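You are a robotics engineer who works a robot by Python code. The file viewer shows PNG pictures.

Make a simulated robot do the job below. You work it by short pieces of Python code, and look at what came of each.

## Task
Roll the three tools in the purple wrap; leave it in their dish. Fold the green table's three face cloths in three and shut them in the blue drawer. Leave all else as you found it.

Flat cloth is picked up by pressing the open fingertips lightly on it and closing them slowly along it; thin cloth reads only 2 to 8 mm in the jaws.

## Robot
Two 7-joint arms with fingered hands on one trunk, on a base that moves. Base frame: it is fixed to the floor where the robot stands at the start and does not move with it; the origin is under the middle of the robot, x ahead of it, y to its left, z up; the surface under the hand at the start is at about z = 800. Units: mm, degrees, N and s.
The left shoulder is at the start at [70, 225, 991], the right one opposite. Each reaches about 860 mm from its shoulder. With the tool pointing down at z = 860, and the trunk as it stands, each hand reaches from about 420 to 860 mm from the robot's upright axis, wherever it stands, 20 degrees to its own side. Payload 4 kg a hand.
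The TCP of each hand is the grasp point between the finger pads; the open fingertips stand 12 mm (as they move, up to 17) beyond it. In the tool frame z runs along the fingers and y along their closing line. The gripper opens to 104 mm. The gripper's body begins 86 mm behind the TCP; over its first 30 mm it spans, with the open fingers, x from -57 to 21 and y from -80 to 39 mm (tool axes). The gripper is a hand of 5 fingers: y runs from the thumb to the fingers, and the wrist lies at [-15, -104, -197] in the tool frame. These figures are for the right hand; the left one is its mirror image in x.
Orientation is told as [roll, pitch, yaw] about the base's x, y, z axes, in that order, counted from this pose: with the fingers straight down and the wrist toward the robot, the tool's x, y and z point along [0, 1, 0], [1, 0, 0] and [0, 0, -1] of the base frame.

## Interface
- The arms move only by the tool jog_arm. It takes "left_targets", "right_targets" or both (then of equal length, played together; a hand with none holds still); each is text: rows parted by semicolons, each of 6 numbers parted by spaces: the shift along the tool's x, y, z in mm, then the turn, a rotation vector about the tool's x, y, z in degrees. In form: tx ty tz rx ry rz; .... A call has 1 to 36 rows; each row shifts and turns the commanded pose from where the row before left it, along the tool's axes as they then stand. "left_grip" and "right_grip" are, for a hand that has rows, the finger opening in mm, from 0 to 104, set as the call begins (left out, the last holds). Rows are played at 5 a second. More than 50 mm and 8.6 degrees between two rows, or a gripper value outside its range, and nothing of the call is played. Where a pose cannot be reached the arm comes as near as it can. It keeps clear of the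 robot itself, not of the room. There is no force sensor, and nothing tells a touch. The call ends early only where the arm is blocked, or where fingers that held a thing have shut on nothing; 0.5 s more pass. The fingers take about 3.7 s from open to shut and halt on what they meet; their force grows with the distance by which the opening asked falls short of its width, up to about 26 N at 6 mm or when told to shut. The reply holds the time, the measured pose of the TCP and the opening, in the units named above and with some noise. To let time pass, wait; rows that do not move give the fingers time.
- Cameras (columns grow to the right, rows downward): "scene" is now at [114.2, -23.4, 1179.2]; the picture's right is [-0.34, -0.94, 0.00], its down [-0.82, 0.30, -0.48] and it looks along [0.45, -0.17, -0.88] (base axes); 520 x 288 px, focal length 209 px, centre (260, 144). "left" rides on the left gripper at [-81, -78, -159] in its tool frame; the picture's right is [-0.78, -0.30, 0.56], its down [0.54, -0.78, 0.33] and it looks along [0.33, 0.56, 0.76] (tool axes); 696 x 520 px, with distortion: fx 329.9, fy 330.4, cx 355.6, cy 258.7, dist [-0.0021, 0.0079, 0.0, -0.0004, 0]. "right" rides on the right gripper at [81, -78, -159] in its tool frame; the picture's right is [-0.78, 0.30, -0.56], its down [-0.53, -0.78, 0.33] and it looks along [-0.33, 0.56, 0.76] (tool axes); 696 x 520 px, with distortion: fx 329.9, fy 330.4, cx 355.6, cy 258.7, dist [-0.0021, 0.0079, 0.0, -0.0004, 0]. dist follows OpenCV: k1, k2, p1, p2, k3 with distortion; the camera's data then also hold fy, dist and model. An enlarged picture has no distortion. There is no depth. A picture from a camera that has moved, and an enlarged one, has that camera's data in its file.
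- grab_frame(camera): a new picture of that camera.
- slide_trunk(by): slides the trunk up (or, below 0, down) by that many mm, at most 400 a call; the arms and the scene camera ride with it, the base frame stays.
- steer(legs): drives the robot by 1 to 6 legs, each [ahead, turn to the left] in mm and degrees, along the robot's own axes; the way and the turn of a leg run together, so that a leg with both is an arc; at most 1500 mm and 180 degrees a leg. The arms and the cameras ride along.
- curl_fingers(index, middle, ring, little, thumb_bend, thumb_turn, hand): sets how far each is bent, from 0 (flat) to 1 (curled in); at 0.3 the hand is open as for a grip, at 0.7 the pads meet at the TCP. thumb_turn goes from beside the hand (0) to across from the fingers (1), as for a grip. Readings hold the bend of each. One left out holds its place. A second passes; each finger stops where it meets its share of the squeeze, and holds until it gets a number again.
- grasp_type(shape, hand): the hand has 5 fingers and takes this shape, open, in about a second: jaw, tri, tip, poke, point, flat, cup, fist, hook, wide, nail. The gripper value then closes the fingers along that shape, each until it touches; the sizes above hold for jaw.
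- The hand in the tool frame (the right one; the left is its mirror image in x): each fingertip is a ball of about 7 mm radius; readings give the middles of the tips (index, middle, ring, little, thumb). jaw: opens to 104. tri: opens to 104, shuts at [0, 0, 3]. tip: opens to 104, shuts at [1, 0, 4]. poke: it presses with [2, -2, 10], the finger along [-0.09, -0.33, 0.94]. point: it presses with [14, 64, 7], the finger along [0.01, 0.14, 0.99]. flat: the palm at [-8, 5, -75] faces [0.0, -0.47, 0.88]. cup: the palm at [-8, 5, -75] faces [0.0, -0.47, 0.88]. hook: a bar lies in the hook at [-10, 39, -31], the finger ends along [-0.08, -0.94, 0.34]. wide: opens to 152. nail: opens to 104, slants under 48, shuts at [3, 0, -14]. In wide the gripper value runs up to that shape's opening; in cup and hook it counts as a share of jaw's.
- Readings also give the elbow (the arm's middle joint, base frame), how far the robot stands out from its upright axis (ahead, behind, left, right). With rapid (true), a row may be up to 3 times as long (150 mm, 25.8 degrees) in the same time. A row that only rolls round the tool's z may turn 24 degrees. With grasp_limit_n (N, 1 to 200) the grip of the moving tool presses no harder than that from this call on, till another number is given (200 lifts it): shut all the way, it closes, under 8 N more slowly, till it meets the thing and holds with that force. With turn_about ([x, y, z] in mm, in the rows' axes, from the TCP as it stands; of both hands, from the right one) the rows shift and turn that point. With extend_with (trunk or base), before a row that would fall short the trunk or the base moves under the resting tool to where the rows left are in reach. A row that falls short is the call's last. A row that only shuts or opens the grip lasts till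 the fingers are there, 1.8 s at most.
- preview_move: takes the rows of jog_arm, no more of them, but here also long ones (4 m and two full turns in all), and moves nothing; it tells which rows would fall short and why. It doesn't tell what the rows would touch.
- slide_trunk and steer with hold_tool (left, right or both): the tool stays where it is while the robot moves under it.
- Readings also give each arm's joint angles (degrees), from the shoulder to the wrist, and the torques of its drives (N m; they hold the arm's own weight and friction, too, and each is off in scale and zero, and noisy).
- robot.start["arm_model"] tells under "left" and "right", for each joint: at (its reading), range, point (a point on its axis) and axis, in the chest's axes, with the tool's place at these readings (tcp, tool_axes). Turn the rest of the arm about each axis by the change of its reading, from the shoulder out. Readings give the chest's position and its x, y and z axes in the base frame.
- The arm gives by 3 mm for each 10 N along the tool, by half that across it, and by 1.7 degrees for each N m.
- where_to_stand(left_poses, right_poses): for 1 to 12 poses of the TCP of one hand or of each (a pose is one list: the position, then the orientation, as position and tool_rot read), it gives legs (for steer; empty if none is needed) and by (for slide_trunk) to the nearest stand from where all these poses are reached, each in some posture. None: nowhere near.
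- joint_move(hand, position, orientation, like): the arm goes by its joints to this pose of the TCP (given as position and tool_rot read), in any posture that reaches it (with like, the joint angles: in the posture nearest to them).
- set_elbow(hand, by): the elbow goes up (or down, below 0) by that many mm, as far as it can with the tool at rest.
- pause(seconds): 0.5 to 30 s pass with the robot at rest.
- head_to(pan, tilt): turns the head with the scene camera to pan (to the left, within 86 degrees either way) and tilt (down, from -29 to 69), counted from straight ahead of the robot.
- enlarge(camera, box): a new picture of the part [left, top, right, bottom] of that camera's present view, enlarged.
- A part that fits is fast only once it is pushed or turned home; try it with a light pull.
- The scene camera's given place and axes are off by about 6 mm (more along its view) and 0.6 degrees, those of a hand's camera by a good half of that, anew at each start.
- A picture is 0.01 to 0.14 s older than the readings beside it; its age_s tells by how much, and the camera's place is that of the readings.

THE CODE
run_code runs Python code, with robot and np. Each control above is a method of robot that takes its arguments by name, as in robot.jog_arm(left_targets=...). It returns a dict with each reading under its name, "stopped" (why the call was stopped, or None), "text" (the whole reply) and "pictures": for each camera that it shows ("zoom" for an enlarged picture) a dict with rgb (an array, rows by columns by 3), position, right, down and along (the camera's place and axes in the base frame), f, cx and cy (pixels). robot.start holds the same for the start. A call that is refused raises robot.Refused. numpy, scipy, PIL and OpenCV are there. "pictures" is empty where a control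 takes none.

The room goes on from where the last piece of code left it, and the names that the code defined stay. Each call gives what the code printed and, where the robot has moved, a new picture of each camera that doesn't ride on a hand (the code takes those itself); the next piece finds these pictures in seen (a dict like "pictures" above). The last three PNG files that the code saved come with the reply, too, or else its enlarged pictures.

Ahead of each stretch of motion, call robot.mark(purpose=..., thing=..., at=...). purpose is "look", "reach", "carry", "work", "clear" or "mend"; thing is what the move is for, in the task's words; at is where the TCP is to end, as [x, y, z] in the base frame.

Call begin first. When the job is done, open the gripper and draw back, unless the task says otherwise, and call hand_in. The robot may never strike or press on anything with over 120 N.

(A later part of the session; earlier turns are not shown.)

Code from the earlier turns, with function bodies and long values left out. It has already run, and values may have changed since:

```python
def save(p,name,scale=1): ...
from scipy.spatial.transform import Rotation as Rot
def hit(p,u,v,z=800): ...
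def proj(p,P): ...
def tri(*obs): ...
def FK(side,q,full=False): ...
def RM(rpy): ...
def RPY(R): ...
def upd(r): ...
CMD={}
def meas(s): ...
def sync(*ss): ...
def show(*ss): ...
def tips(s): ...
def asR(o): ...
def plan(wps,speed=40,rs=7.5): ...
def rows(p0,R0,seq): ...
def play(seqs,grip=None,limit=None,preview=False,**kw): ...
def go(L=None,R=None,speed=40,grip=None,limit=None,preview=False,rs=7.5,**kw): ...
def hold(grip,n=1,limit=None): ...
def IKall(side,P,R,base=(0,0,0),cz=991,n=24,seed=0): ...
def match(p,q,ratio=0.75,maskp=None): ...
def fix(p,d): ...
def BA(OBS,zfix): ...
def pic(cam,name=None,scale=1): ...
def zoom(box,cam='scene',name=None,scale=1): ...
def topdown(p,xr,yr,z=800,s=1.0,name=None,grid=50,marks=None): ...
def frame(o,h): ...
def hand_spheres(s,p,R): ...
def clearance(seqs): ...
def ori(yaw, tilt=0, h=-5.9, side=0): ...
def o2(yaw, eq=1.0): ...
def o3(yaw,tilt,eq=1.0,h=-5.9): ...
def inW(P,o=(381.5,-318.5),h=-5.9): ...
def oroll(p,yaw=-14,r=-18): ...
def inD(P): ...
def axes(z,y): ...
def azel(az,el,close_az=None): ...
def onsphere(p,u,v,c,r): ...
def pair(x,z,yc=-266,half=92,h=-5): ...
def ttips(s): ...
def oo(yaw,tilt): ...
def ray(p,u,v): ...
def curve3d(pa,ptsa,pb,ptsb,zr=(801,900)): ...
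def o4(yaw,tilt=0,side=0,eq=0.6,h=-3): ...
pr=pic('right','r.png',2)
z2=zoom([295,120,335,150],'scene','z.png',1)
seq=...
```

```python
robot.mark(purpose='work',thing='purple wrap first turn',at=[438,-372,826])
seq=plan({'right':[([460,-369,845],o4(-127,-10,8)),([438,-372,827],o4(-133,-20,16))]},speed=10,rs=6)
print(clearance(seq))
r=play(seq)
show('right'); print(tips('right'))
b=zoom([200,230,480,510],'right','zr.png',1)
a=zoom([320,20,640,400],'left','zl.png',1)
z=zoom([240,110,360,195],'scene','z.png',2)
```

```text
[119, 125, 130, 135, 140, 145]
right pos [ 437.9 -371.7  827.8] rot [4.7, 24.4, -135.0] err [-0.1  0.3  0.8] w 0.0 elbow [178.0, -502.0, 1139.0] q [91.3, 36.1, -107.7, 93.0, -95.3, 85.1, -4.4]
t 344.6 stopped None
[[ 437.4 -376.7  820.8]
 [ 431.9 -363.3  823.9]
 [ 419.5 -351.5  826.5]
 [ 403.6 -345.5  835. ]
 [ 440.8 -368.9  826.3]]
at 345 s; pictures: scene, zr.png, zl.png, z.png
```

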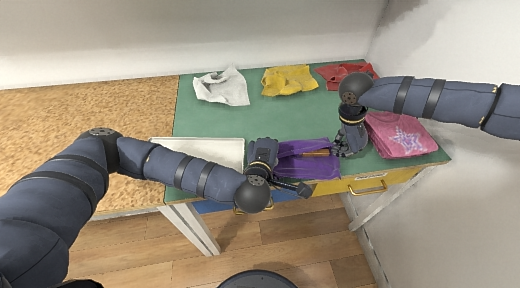

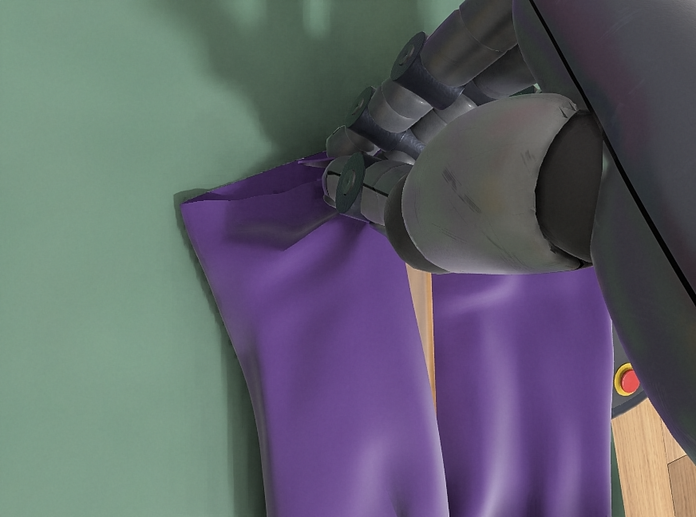

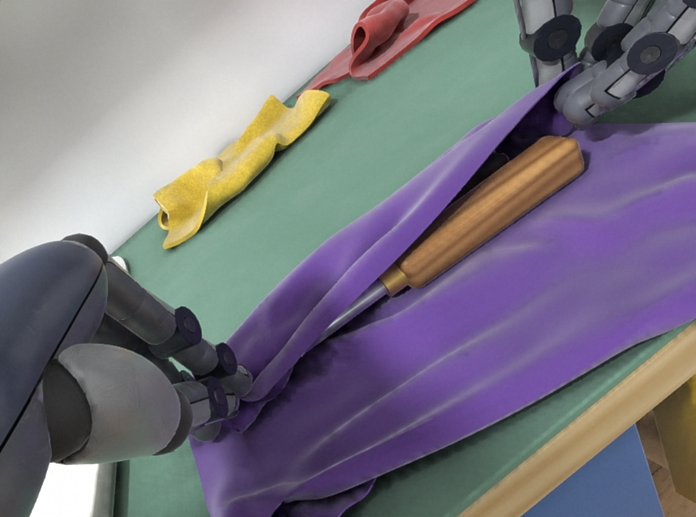

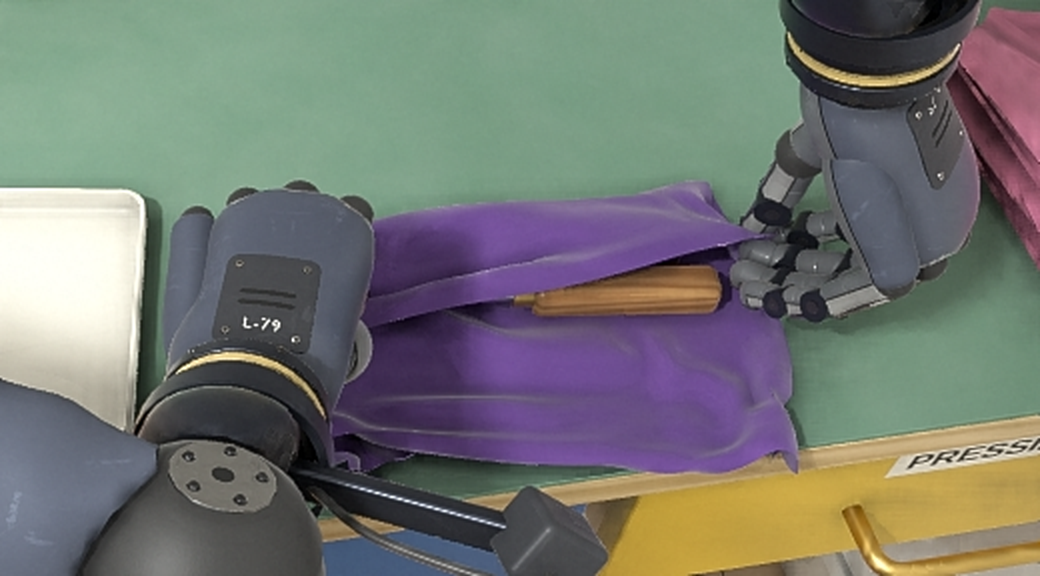

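```python
seq=plan({'right':[([424,-373,821],o4(-133,-20,16))],'left':[([433,-160,824],o4(-25,-24,-12,0.3))]},speed=5,rs=6)
r=play(seq)
show('left','right'); print(tips('left'),tips('right'))
b=zoom([150,200,500,520],'right','zr.png',1)
a=zoom([320,20,640,400],'left','zl.png',1)
z=zoom([240,110,360,195],'scene','z.png',2)
```

```text
left pos [ 433.6 -160.4  822.6] rot [-3.1, -26.6, -21.7] err [ 0.6 -0.4 -1.4] w 0.0 elbow [421.0, 202.0, 991.0] q [62.1, 23.9, -102.0, 121.5, -7.1, -93.9, 100.9]
right pos [ 424.5 -372.7  820.9] rot [4.7, 24.4, -135.0] err [ 0.5  0.3 -0.1] w 0.0 elbow [169.0, -509.0, 1137.0] q [90.8, 37.9, -108.2, 95.9, -96.4, 84.5, -3.1]
t 345.8 stopped None
[[ 438.4 -172.2  820.4]
 [ 435.8 -149.3  818.9]
 [ 444.7 -134.7  821.8]
 [ 446.6 -118.2  831.8]
 [ 436.  -161.8  821.6]] [[ 424.  -377.7  813.9]
 [ 418.5 -364.3  817. ]
 [ 406.1 -352.5  819.6]
 [ 390.2 -346.5  828.1]
 [ 427.4 -369.9  819.4]]
at 346 s; pictures: scene, zr.png, zl.png, z.png
```

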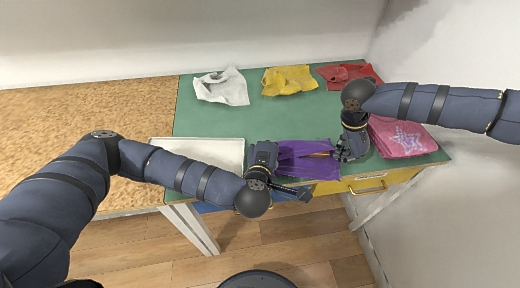

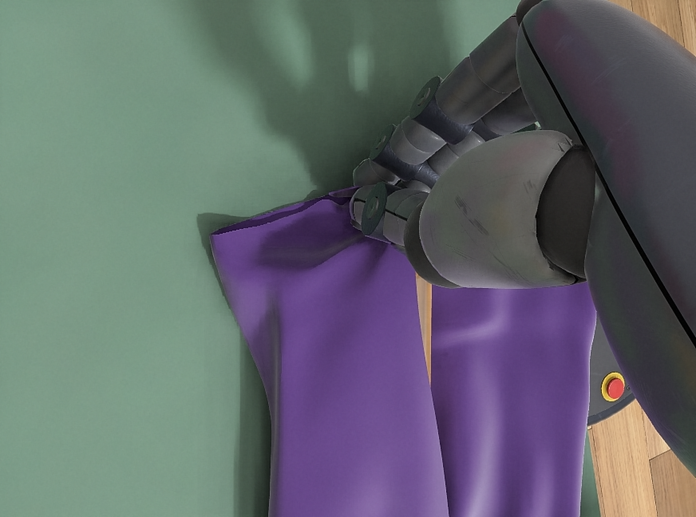

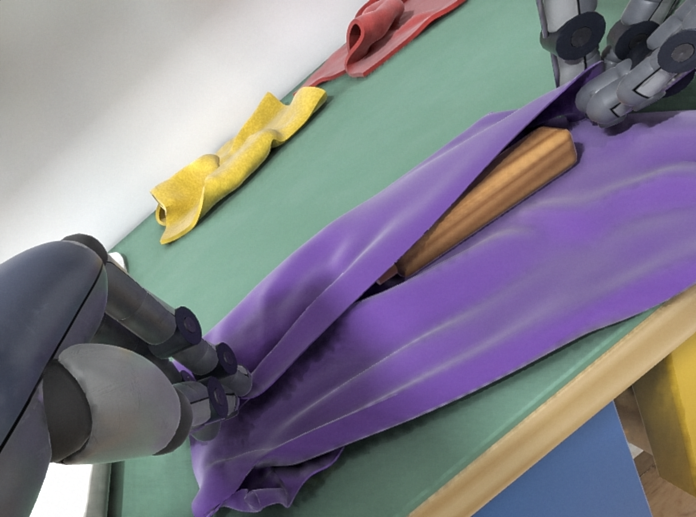

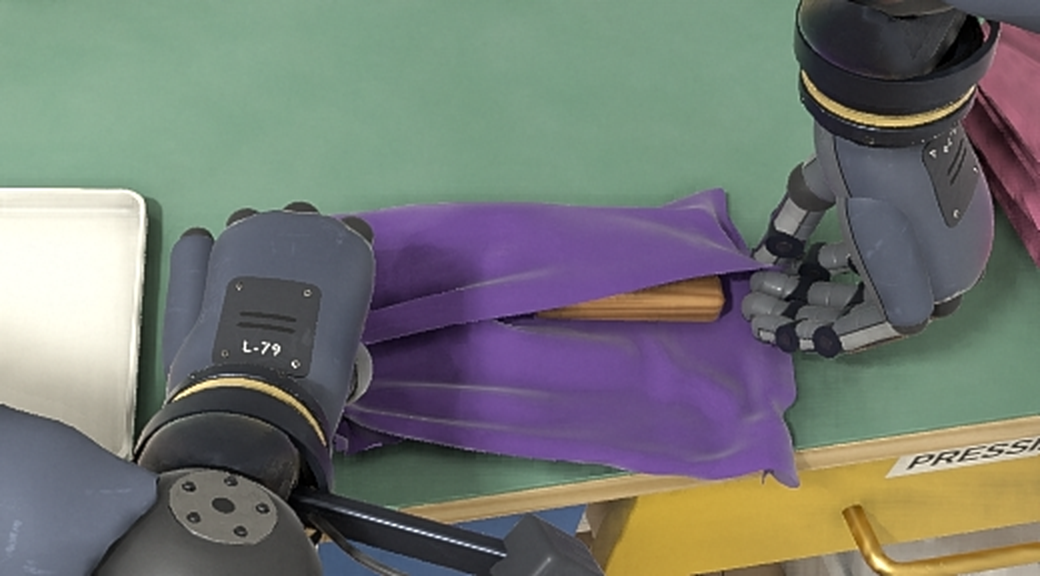

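```python
robot.mark(purpose='clear',thing='purple wrap',at=[420,-140,875])
seq=plan({'right':[([423,-375,823],o4(-133,-20,16)),([418,-392,830],o4(-133,-18,16)),([405,-410,875],o4(-110,-8,12))],
          'left':[([432,-160,826],o4(-25,-24,-12,0.3)),([428,-152,840],o4(-26,-20,-12,0.3)),([418,-125,880],o4(-50,-8,-8,0.3))]},speed=[0.9,9,22],rs=7)
print(clearance(seq))
r=play(seq,grip={'left':20,'right':20})
show('left','right')
pl=pic('left','l.png',1); pr=pic('right','r.png',1)
z=zoom([240,125,360,195],'scene','z.png',2)
```

```text
[148, 148, 149, 152, 162, 172, 174, 177, 178, 178]
left pos [ 419.5 -125.   878.3] rot [0.2, -11.4, -49.6] err [ 1.5 -0.  -1.7] w 21.1 elbow [436.0, 285.0, 1084.0] q [78.5, 40.6, -97.2, 131.7, 27.1, -66.4, 74.7]
right pos [ 405.6 -410.5  874.9] rot [4.1, 13.1, -110.6] err [ 0.6 -0.5 -0.1] w 20.0 elbow [153.0, -518.0, 1174.0] q [99.1, 40.8, -111.0, 101.0, -100.8, 93.2, -27.2]
t 349.0 stopped None
at 349 s; pictures: scene, l.png, r.png, z.png
```

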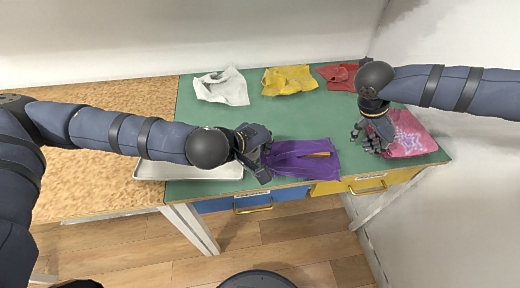

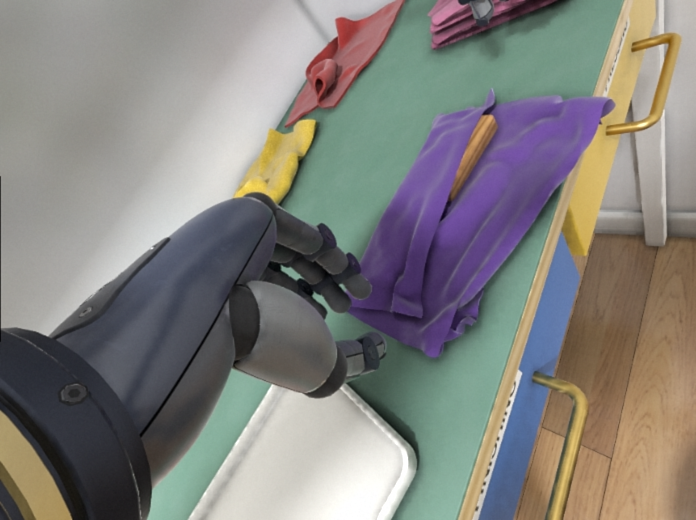

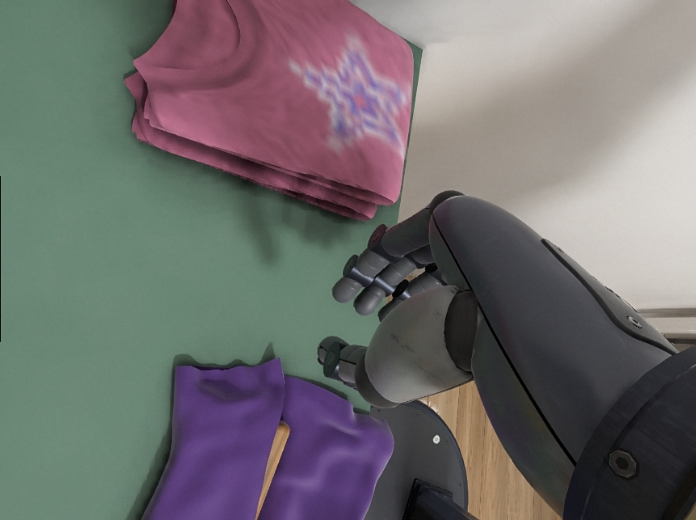

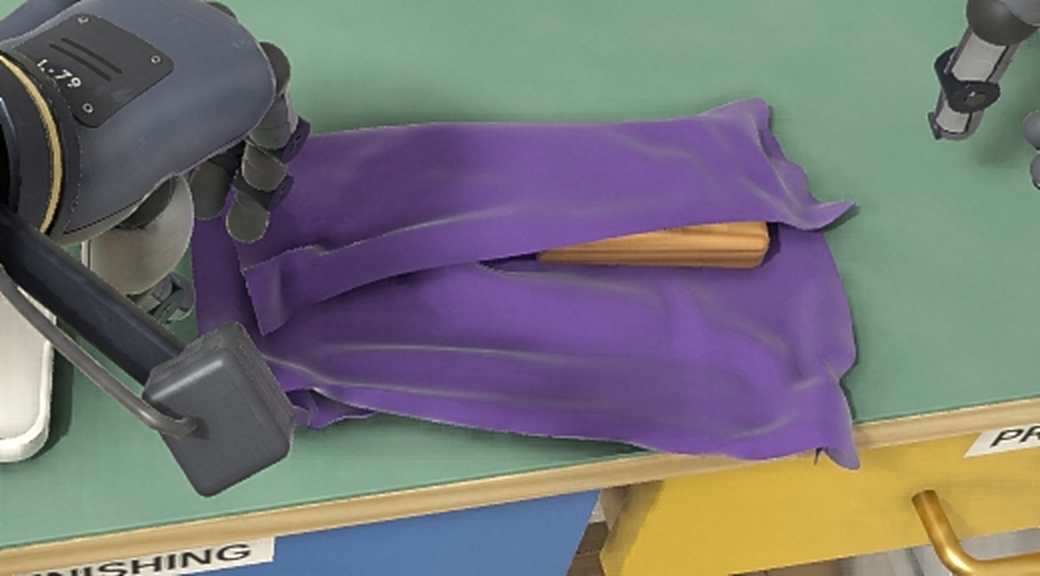

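```python
topdown(z,(300,540),(-420,-100),z=806,s=3.0,name='t3.png',grid=20)
topdown(pl,(300,540),(-420,-100),z=806,s=3.0,name='t1.png',grid=20)
a=zoom([380,240,520,380],'left','zl.png',1)
```

```text
at 349 s; pictures: t3.png, t1.png, zl.png
```

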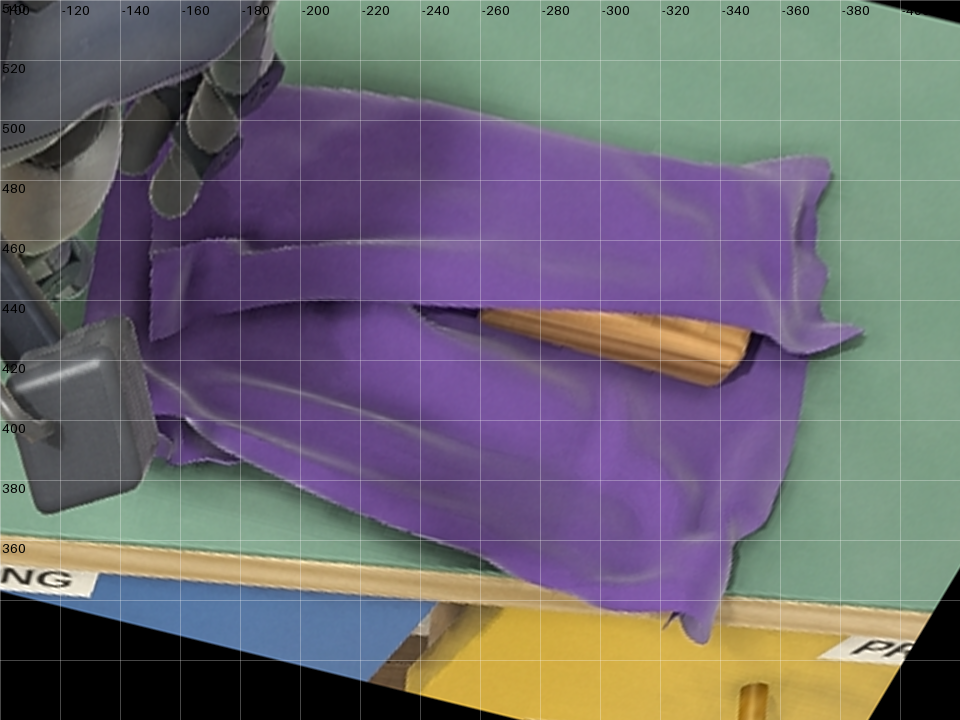

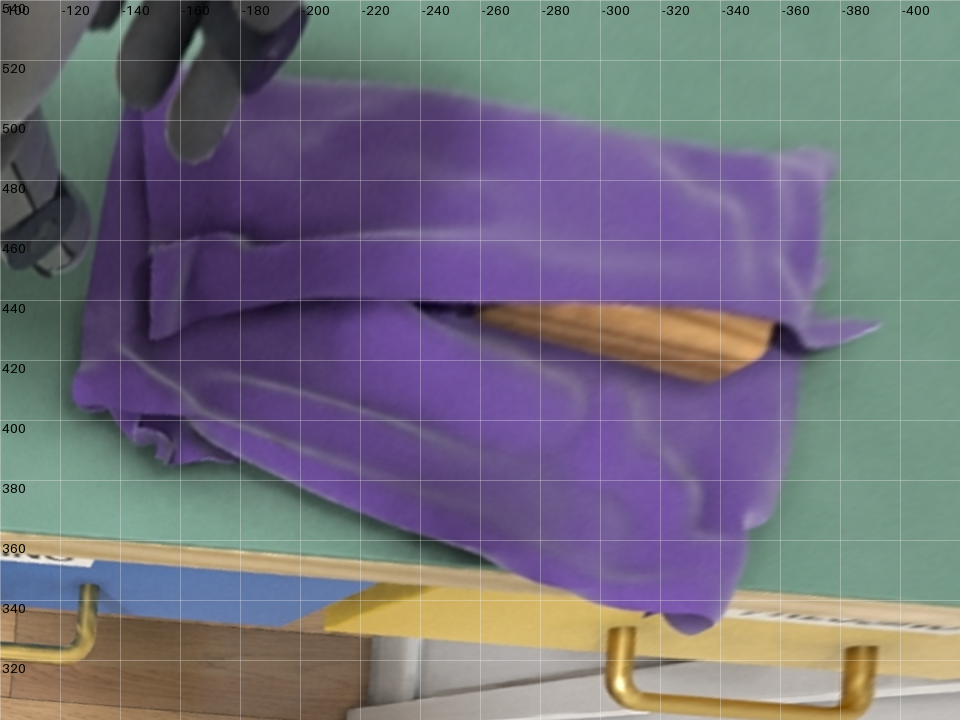

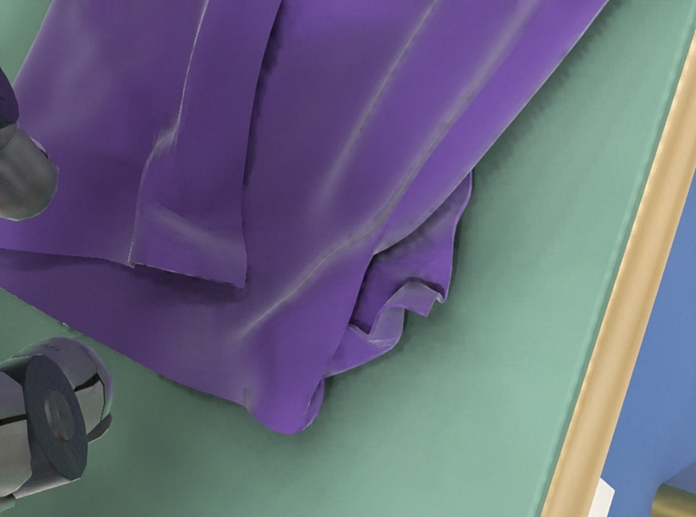

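```python
a2=zoom([520,70,640,200],'left','zl.png',1)
z2=zoom([310,160,350,185],'scene','z.png',1)
b=zoom([280,350,440,520],'right','zr.png',1)
```

```text
at 349 s; pictures: zl.png, z.png, zr.png
```

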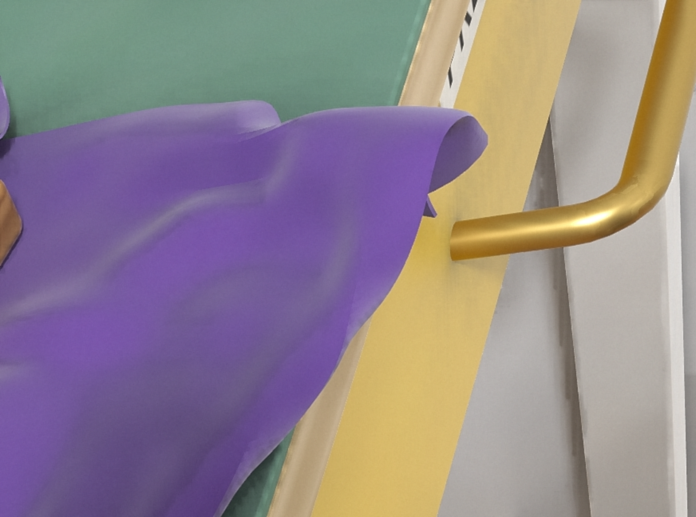

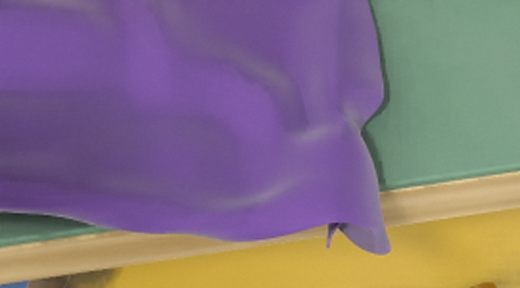

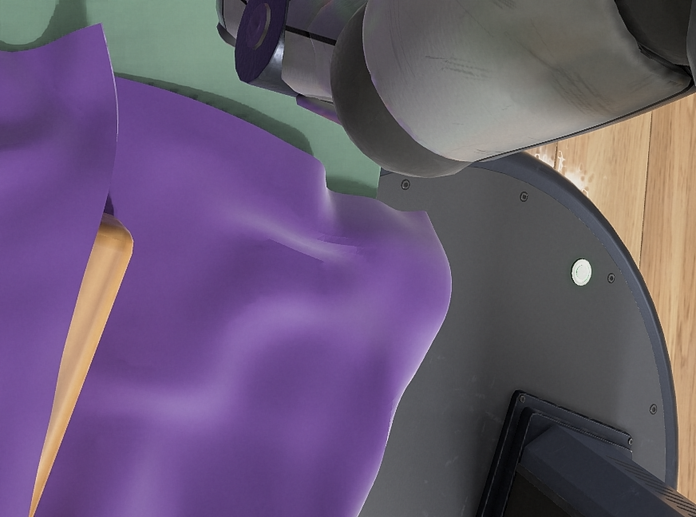

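```python
robot.mark(purpose='reach',thing='purple wrap near corners',at=[388,-156,850])
seq=plan({'right':[([338,-345,868],o4(-98,0,10))],
          'left':[([388,-152,852],o2(-110,0.6))]},speed=25,rs=7.5)
print(clearance(seq))
r=play(seq,grip={'left':30,'right':30})
show('left','right')
pl=pic('left','l.png',1); pr=pic('right','r.png',1)
z=zoom([240,125,360,195],'scene','z.png',2)
```

```text
[168, 157, 147, 136, 125, 114, 104, 95, 86]
left pos [ 389.1 -152.7  850.4] rot [-0.2, -0.8, -110.2] err [ 1.1 -0.7 -1.6] w 30.4 elbow [453.0, 234.0, 1154.0] q [95.3, 31.5, -112.6, 108.8, 103.5, -33.8, -23.9]
right pos [ 338.2 -344.4  868.5] rot [-1.0, 9.3, -98.4] err [0.2 0.6 0.5] w 29.3 elbow [162.0, -510.0, 1177.0] q [100.8, 38.6, -113.0, 117.5, -100.1, 97.6, -23.4]
t 351.2 stopped None
at 351 s; pictures: scene, l.png, r.png, z.png
```

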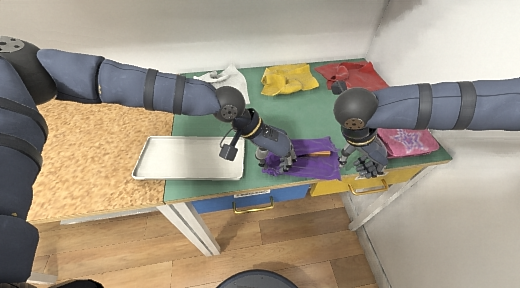

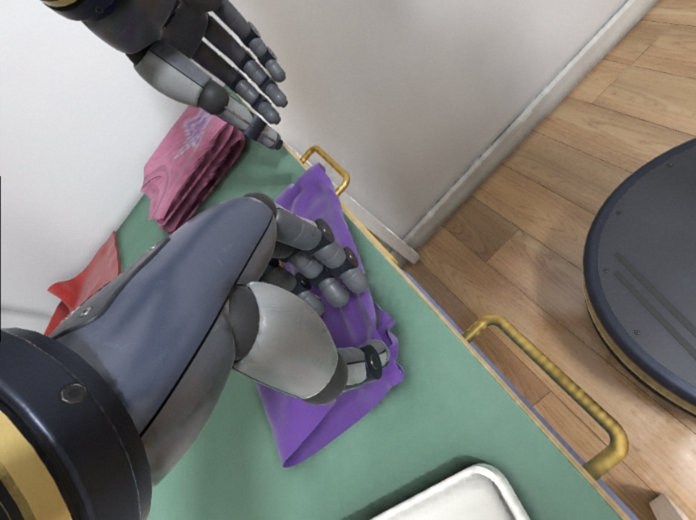

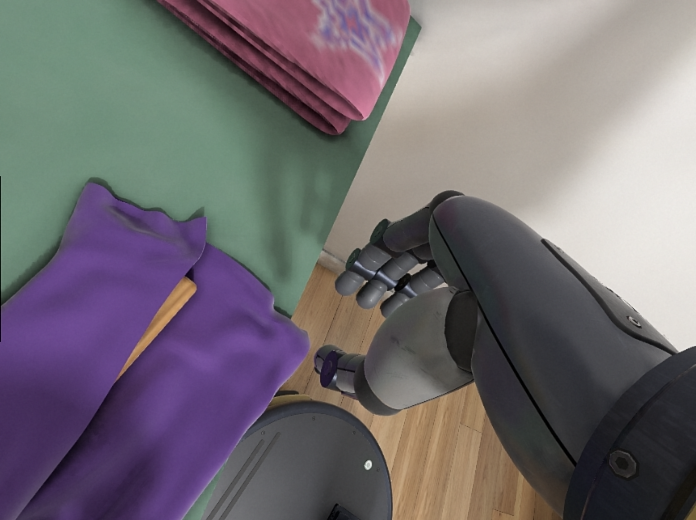

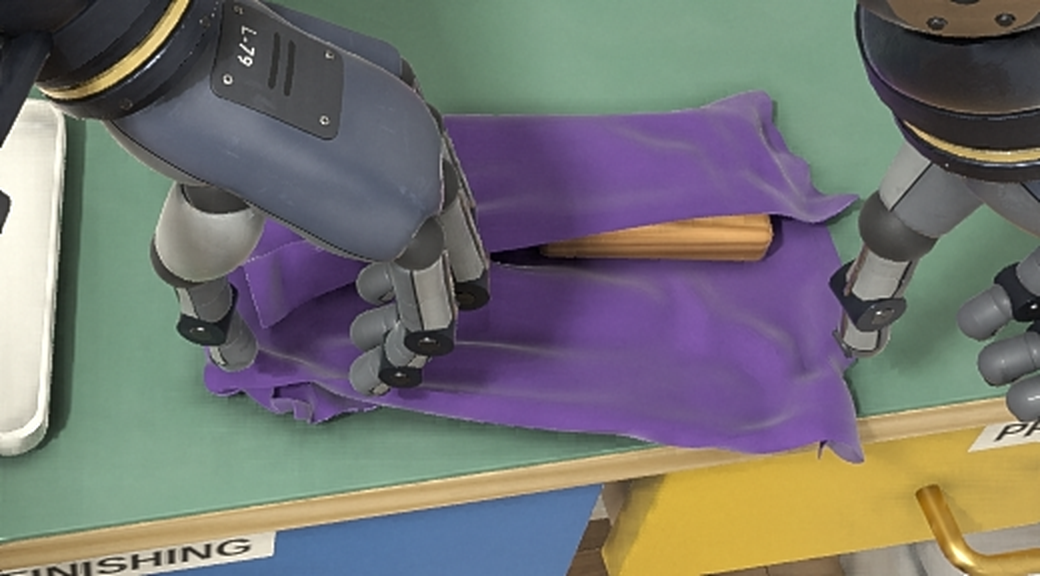

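```python
show('left','right')
z1=zoom([258,160,290,180],'scene','z1.png',2)
a1=zoom([350,295,430,395],'left','zl.png',1)
z2=zoom([318,162,350,184],'scene','z2.png',2)
```

```text
left pos [ 389.1 -152.7  850.4] rot [-0.2, -0.8, -110.2] err [ 1.1 -0.7 -1.6] w 30.4 elbow [453.0, 234.0, 1154.0] q [95.3, 31.5, -112.6, 108.8, 103.5, -33.8, -23.9]
right pos [ 338.2 -344.4  868.5] rot [-1.0, 9.3, -98.4] err [0.2 0.6 0.5] w 29.3 elbow [162.0, -510.0, 1177.0] q [100.8, 38.6, -113.0, 117.5, -100.1, 97.6, -23.4]
t 351.2 stopped None
at 351 s; pictures: z1.png, zl.png, z2.png
```

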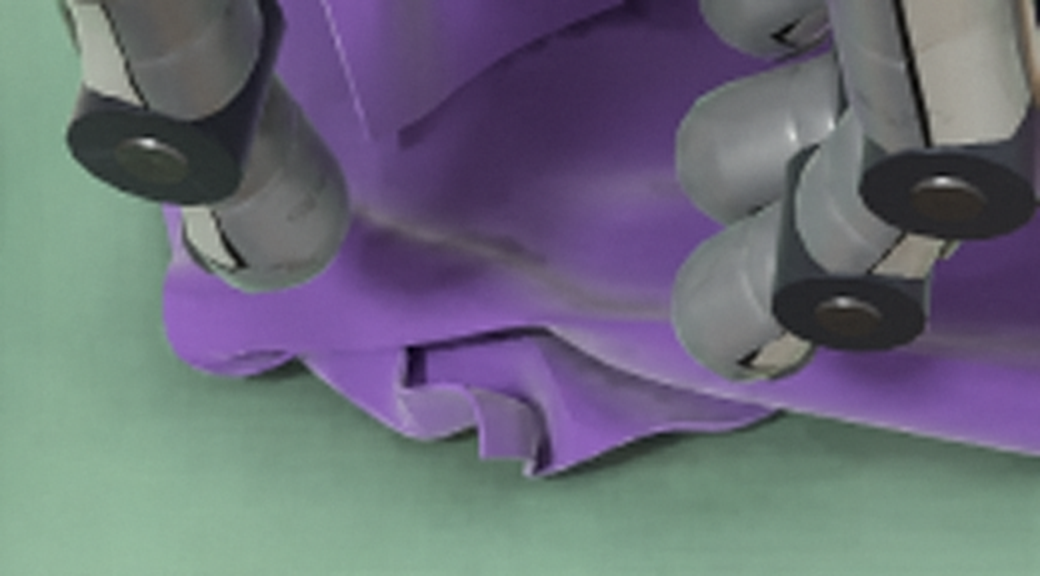

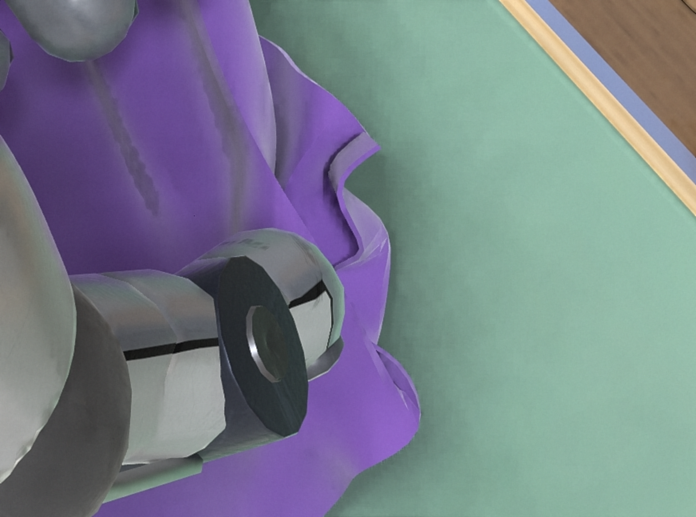

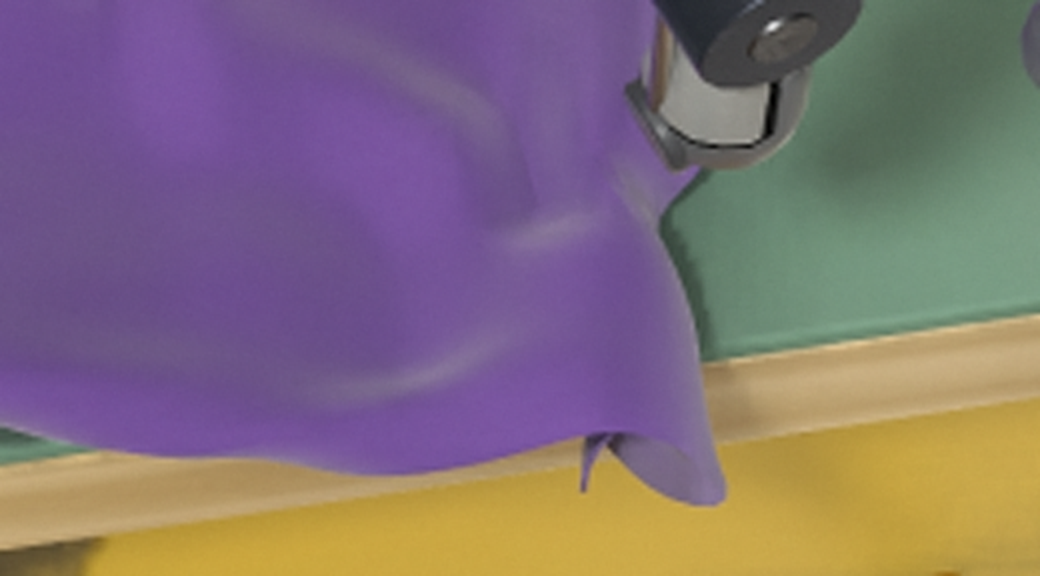

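```python
print('L corner',tri((z1,535/2,475/2),(a1,380,150)))
print('L crest',tri((z1,472/2,392/2),(a1,345,185)))
print('L valley',tri((z1,425/2,438/2),(a1,388,238)))
print('L cone',tri((z1,215/2,375/2),(a1,420,410)))
print('L edge under',tri((z1,775/2,412/2),(a1,262,38)))
print('L fold',tri((z1,545/2,327/2),(a1,277,178)))
print('R tip',tri((z2,583/2,492/2),(a2,435,215)))
print('R loop',tri((z2,718/2,500/2),(a2,487,140)))
print('R loop top',tri((z2,690/2,445/2),(a2,470,115)))
print('R fold',tri((z2,600/2,435/2),(a2,428,192)))
b=zoom([240,280,340,410],'right','zr.png',1)
topdown(b,(310,400),(-380,-280),z=808,s=7,name='t2.png',grid=10)
topdown(z2,(310,400),(-380,-280),z=808,s=7,name='t3.png',grid=10)
```

```text
L corner (array([ 387.6, -157. ,  801.7]), [0.4, 0.4])
L crest (array([ 391.2, -150.9,  814.4]), [0.4, 0.4])
L valley (array([ 394.8, -147.8,  801.1]), [0.7, 0.7])
L cone (array([ 406.4, -129. ,  801.7]), [0.6, 0.6])
L edge under (array([ 388.8, -182.6,  802.2]), [0.8, 0.8])
L fold (array([ 398.2, -160.6,  811.6]), [0.5, 0.5])
R tip (array([ 336.9, -329.4,  791.4]), [0.7, 0.7])
R loop (array([ 329.7, -340.1,  797.3]), [0.5, 0.5])
R loop top (array([ 330.5, -332.5,  810.8]), [0.1, 0.1])
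R fold (array([ 338.5, -330.1,  798. ]), [0.8, 0.8])
at 351 s; pictures: zr.png, t2.png, t3.png
```

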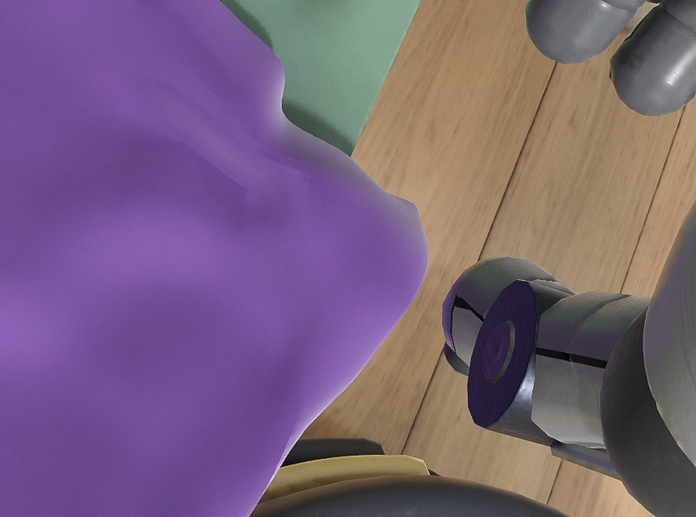

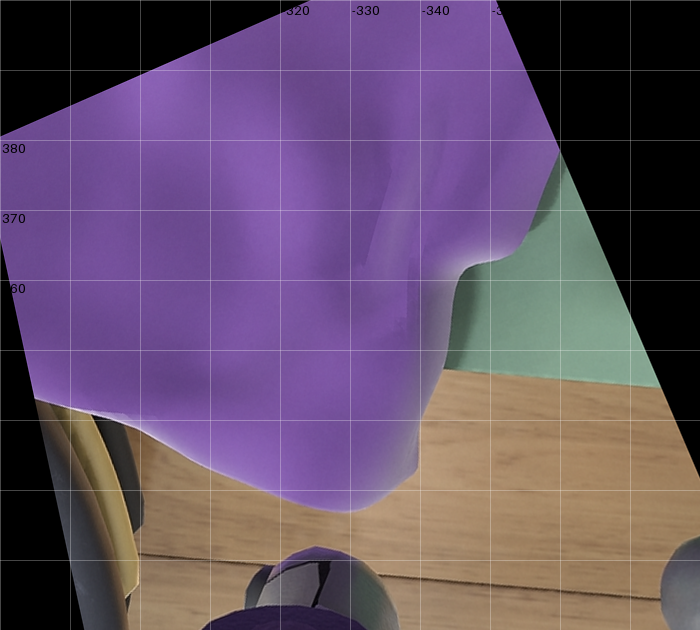

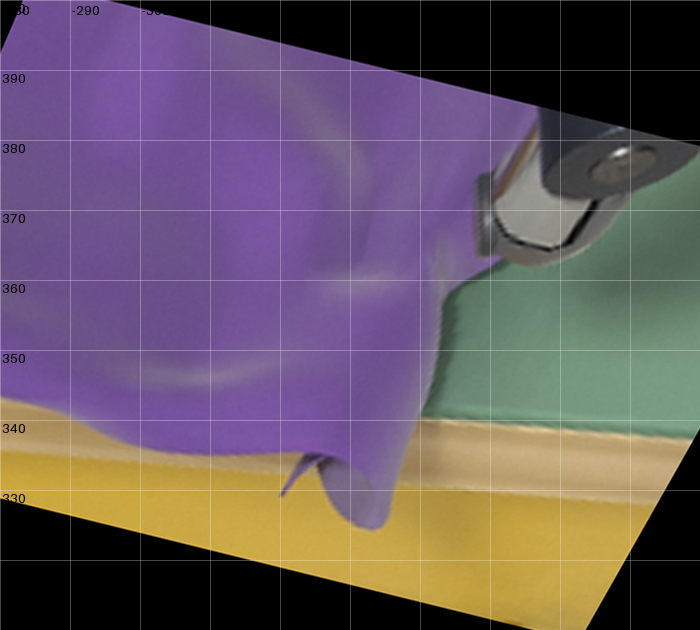

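```python
robot.mark(purpose='reach',thing='purple wrap near corners',at=[389,-152,813])
Rr=o4(-10,-30,0,0.3,h=-8); Rl=o4(-110,-4,0,0.8,h=-20)
seq=plan({'right':[([322,-331,838],Rr),([332,-331,820],Rr),([338,-331,809],Rr)],
          'left':[([389,-152,835],Rl),([389,-152,822],Rl),([389,-152,813.3],Rl)]},speed=[25,12,7],rs=8)
print(clearance(seq)); play(seq,preview=True)
```

```text
[85, 72, 61, 55, 53, 56, 64, 75, 88, 104, 113, 113, 111, 109, 107, 107]
16 rows: right hand would fall short: row 9, 10, 11, 12, 13, 15 (row 9: joint 3, 4, 5 at its end (1 is at the shoulder); short by 3.0 mm and 4.0 degrees; another posture of the arm reaches the last pose; with extend_with the robot looks for a place from which the rows are in reach)
left fingertips at the last pose, as now bent (base frame): [[377.0, -171.0, 808.0], [393.0, -177.0, 809.0], [408.0, -183.0, 814.0], [420.0, -189.0, 828.0], [398.0, -131.0, 809.0]]
right fingertips at the last pose, as now bent (base frame): [[360.0, -329.0, 818.0], [357.0, -345.0, 817.0], [352.0, -361.0, 820.0], [346.0, -375.0, 832.0], [320.0, -327.0, 796.0]]
at 351 s; pictures: scene
```

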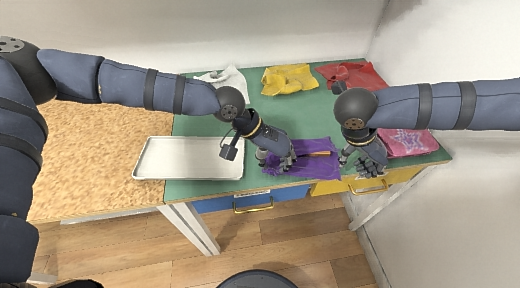

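```python
def ot(yaw,t,side=0):
    # t>0: thumb lower than the fingers (wrist tilts to the thumb side); side>0: wrist leans to the hand's own right
    return RM([0,0,yaw])@Rot.from_euler('x',-t,degrees=True).as_matrix()@Rot.from_euler('y',side,degrees=True).as_matrix()
print(ot(0,20)[:,2],ot(0,0,20)[:,2])
for yaw,t in [(-10,15),(-25,20),(-35,25),(-45,30),(-35,15),(-55,30)]:
    Rr=ot(yaw,t); P=np.array([338,-331,809.])
    seq=plan({'right':[(P-Rr[:,2]*35,Rr),(P,Rr)]},speed=[25,10],rs=8)
    r=robot.preview_move(right_targets=rows(*CMD['right'],seq['right'])); print(yaw,t,r['text'].split('\n')[0][:200])
print({k:robot.start['arm_model']['right'][k] for k in robot.start['arm_model']['right'] if k!='joints'}.keys())
```

```text
[ 0.3  0.  -0.9] [ 0.   0.3 -0.9]
-10 15 right hand would fall short: row 11, 12, 14 (row 11: joint 5 at its end (1 is at the shoulder); short by 4.0 mm and 8.0 degrees; another posture of the arm reaches the last pose; with extend_with the 
-25 20 right hand would fall short: row 10, 11, 13 (row 10: joint 3, 4, 5 at its end (1 is at the shoulder); short by 3.0 mm and 4.0 degrees; another posture of the arm reaches the last pose; with extend_wit
-35 25 right hand would fall short: row 12 (row 12: joint 3, 5 at its end (1 is at the shoulder); short by 12.0 mm and 1.0 degrees; another posture of the arm reaches the last pose; with extend_with the robo
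-45 30 every row is in reach
-35 15 every row is in reach
-55 30 every row is in reach
dict_keys(['at', 'range', 'point', 'axis', 'slides', 'tcp', 'tool_axes'])
at 351 s; pictures: scene
```

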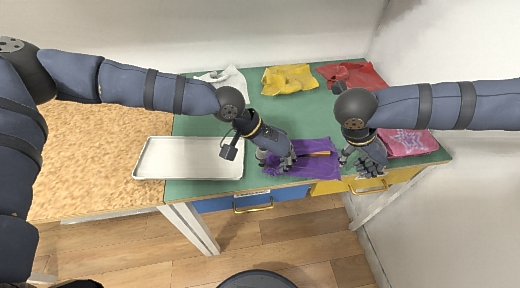

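```python
robot.mark(purpose='reach',thing='purple wrap near corners',at=[389,-152,813])
Rr=ot(-46,28); Rl=o4(-110,-4,0,0.8,h=-20); P=np.array([337,-331,809.])
seq=plan({'right':[(P-Rr[:,2]*36+[-3,0,0],Rr),(P-Rr[:,2]*14+[-3,0,0],Rr),(P,Rr)],
          'left':[([389,-152,835],Rl),([389,-152,822],Rl),([389,-152,813.3],Rl)]},speed=[25,12,7],rs=8)
print(clearance(seq))
r=play(seq,grip={'left':19})
show('left','right'); print(tips('left')); print(tips('right'))
a1=zoom([290,240,430,380],'left','zl.png',1)
b=zoom([270,240,410,380],'right','zr.png',1)
z=zoom([255,150,355,200],'scene','z.png',2)
```

```text
[77, 54, 37, 25, 20, 23, 32, 46, 41, 36, 32, 29]
left pos [ 389.9 -152.5  813.1] rot [3.8, -0.9, -110.1] err [ 0.9 -0.5 -0.2] w 18.9 elbow [454.0, 227.0, 1143.0] q [92.2, 30.3, -117.0, 108.9, 91.0, -27.2, -17.8]
right pos [ 337.4 -330.4  809.3] rot [-0.1, -27.9, -46.1] err [0.4 0.6 0.3] w 29.3 elbow [254.0, -419.0, 1156.0] q [95.7, 15.1, -146.5, 130.4, -152.6, 107.9, -19.2]
t 354.0 stopped None
[[ 379.  -166.7  809.4]
 [ 394.2 -171.7  809.9]
 [ 410.4 -178.7  815.7]
 [ 422.3 -184.5  829.1]
 [ 396.3 -135.3  810.5]]
[[ 355.8 -341.2  816.4]
 [ 343.5 -353.2  815.6]
 [ 331.7 -362.4  819.9]
 [ 317.8 -370.5  831.1]
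 [ 323.9 -316.7  795.4]]
at 354 s; pictures: scene, zl.png, zr.png, z.png
```

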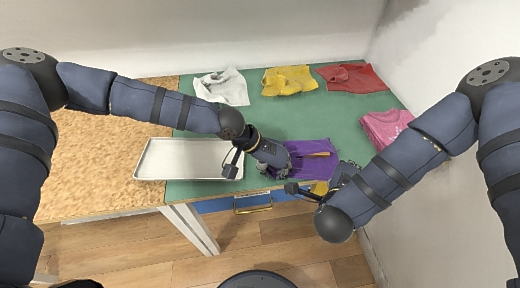

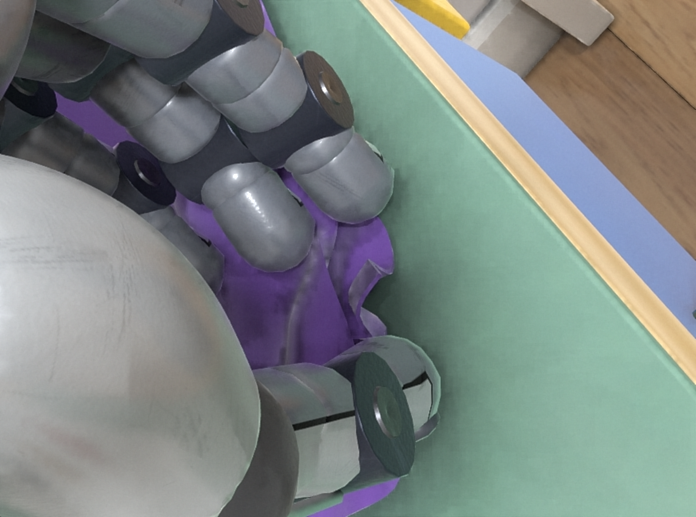

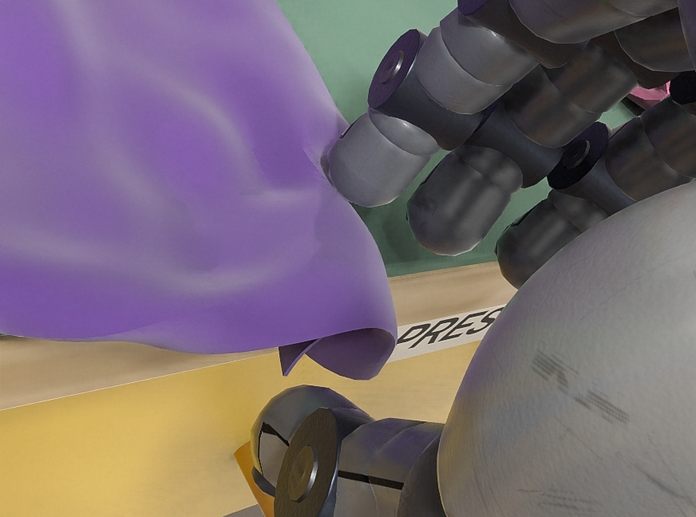

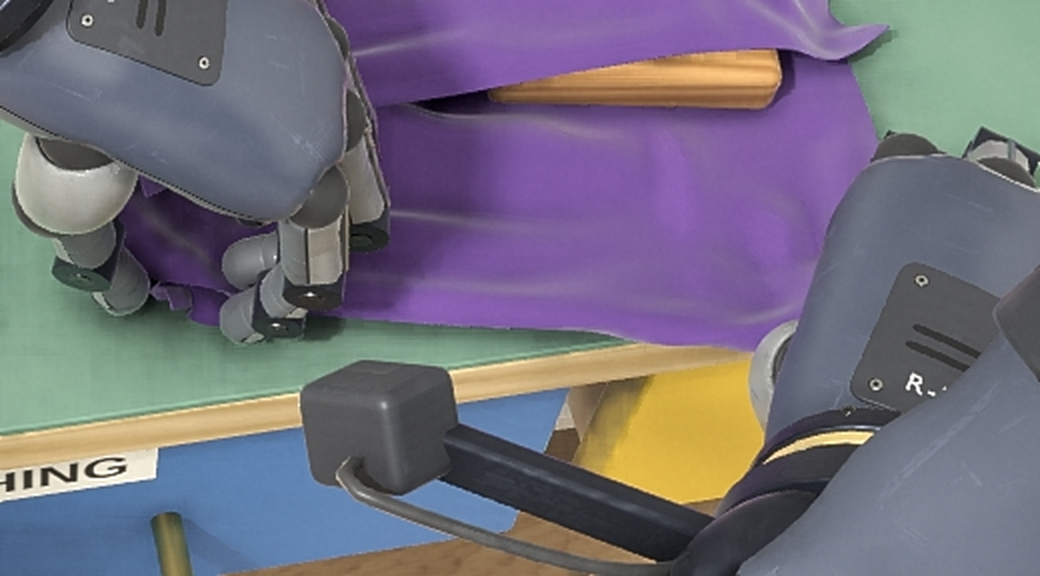

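```python
r=hold({'left':0,'right':0},n=8,limit=14)
print(ttips('left')); print(ttips('right'))
robot.mark(purpose='work',thing='purple wrap outer turn',at=[345,-335,850])
seq=plan({'right':[([338,-332,826],ot(-47,24)),([347,-338,850],ot(-50,12))],
          'left':[([390,-151,828],Rl),([396,-147,846],o4(-105,5,0,0.8,h=-20))]},speed=[7,10],rs=6)
print(clearance(seq))
r=play(seq)
show('left','right'); print(ttips('left')); print(ttips('right'))
pl=pic('left','l.png',1); pr=pic('right','r.png',1)
z=zoom([240,125,360,195],'scene','z.png',2)
```

```text
[[ -4.9   1.1   4. ]
 [ 10.8   4.    5.6]
 [ 27.7   0.6   0.7]
 [ 42.9   2.1 -12.5]
 [  1.   -6.9   4. ]]
[[  5.3   4.6   3.9]
 [-11.7   0.9   4.9]
 [-27.1   0.5   0.2]
 [-42.4   2.8 -12.1]
 [ -0.4  -8.3   4.1]]
[27, 26, 25, 26, 29, 35]
left pos [ 397.2 -147.3  844.8] rot [-5.2, -0.6, -105.0] err [ 1.2 -0.3 -1.2] w 0.0 elbow [452.0, 238.0, 1149.0] q [92.8, 32.3, -112.2, 105.7, 106.8, -34.7, -23.1]
right pos [ 347.6 -338.   850.6] rot [0.2, -12.1, -50.0] err [ 0.6 -0.   0.6] w 0.0 elbow [197.0, -473.0, 1219.0] q [107.8, 28.4, -137.2, 132.8, -138.8, 90.0, -34.4]
t 359.0 stopped None
[[ -4.9   2.7   3.7]
 [ 10.8   4.    5.6]
 [ 27.7   0.6   0.7]
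 [ 42.9   2.  -12.5]
 [  1.8  -6.6   4.5]]
[[  5.3   4.7   3.9]
 [-11.7   0.9   4.9]
 [-27.1   0.5   0.2]
 [-42.5   2.8 -12.1]
 [ -0.4  -8.2   4.1]]
at 359 s; pictures: scene, l.png, r.png, z.png
```

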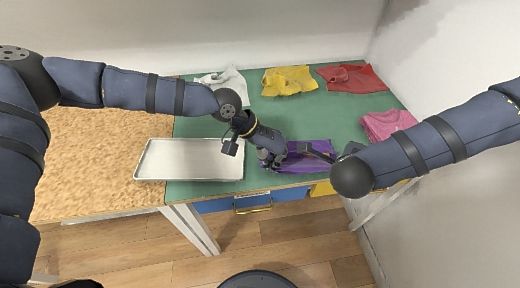

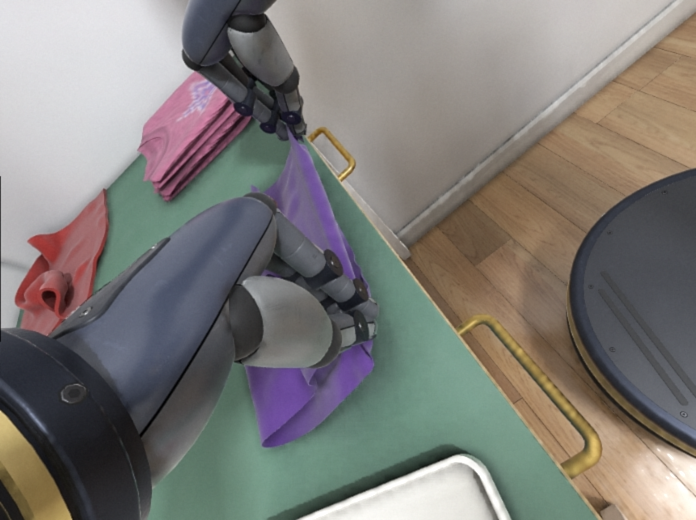

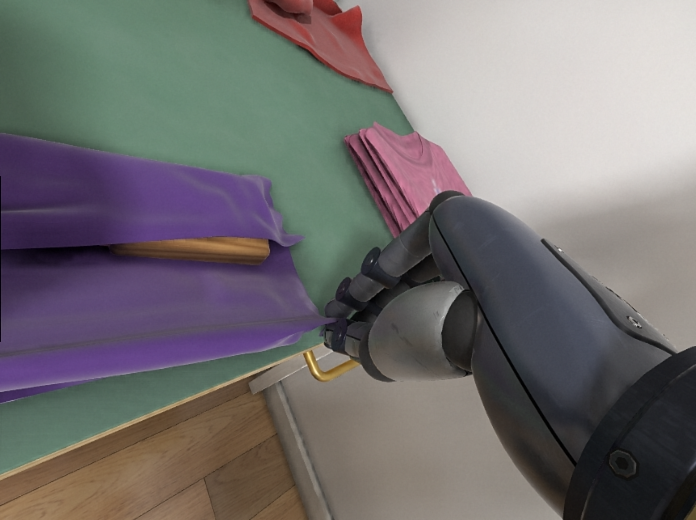

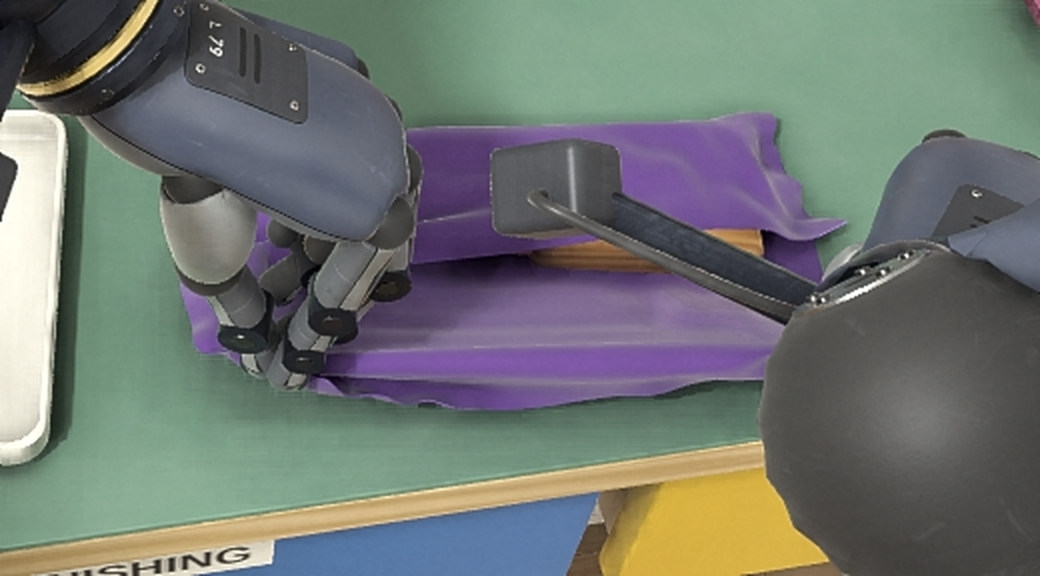

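```python
R=[([378,-341,870],o4(-55,-2,0,0.3,h=-14)),([412,-344,876],o4(-62,8,6,0.3,h=-14))]
L=[([425,-150,863],o4(-103,12,-3,0.8,h=-14)),([458,-154,868],o4(-101,18,-6,0.8,h=-14))]
seq=plan({'right':R,'left':L},speed=13,rs=6)
print(clearance(seq))
r=play(seq)
show('left','right'); print(ttips('left')); print(ttips('right'))
pl=pic('left','l.png',1); pr=pic('right','r.png',1)
z=zoom([240,125,360,195],'scene','z.png',2)
```

```text
[40, 46, 53, 57, 63, 69]
left pos [ 458.6 -154.8  866.6] rot [-18.2, -6.0, -100.9] err [ 0.6 -0.8 -1.4] w 0.0 elbow [452.0, 235.0, 1109.0] q [84.6, 31.8, -100.0, 84.9, 130.0, -50.9, -42.7]
right pos [ 412.  -343.7  877. ] rot [-1.6, 9.6, -61.8] err [-0.   0.3  1. ] w 0.0 elbow [177.0, -491.0, 1220.0] q [108.4, 33.5, -122.4, 109.8, -107.3, 78.3, -60.1]
t 361.2 stopped None
[[ -4.6   1.5   3.7]
 [ 11.1   4.4   5. ]
 [ 27.7   0.6   0.7]
 [ 42.9   2.1 -12.5]
 [  1.5  -5.    2.9]]
[[  5.1   4.5   5.1]
 [-11.7   0.9   4.9]
 [-27.1   0.5   0.2]
 [-42.5   2.8 -12.1]
 [ -0.4  -8.2   4.1]]
at 361 s; pictures: scene, l.png, r.png, z.png
```

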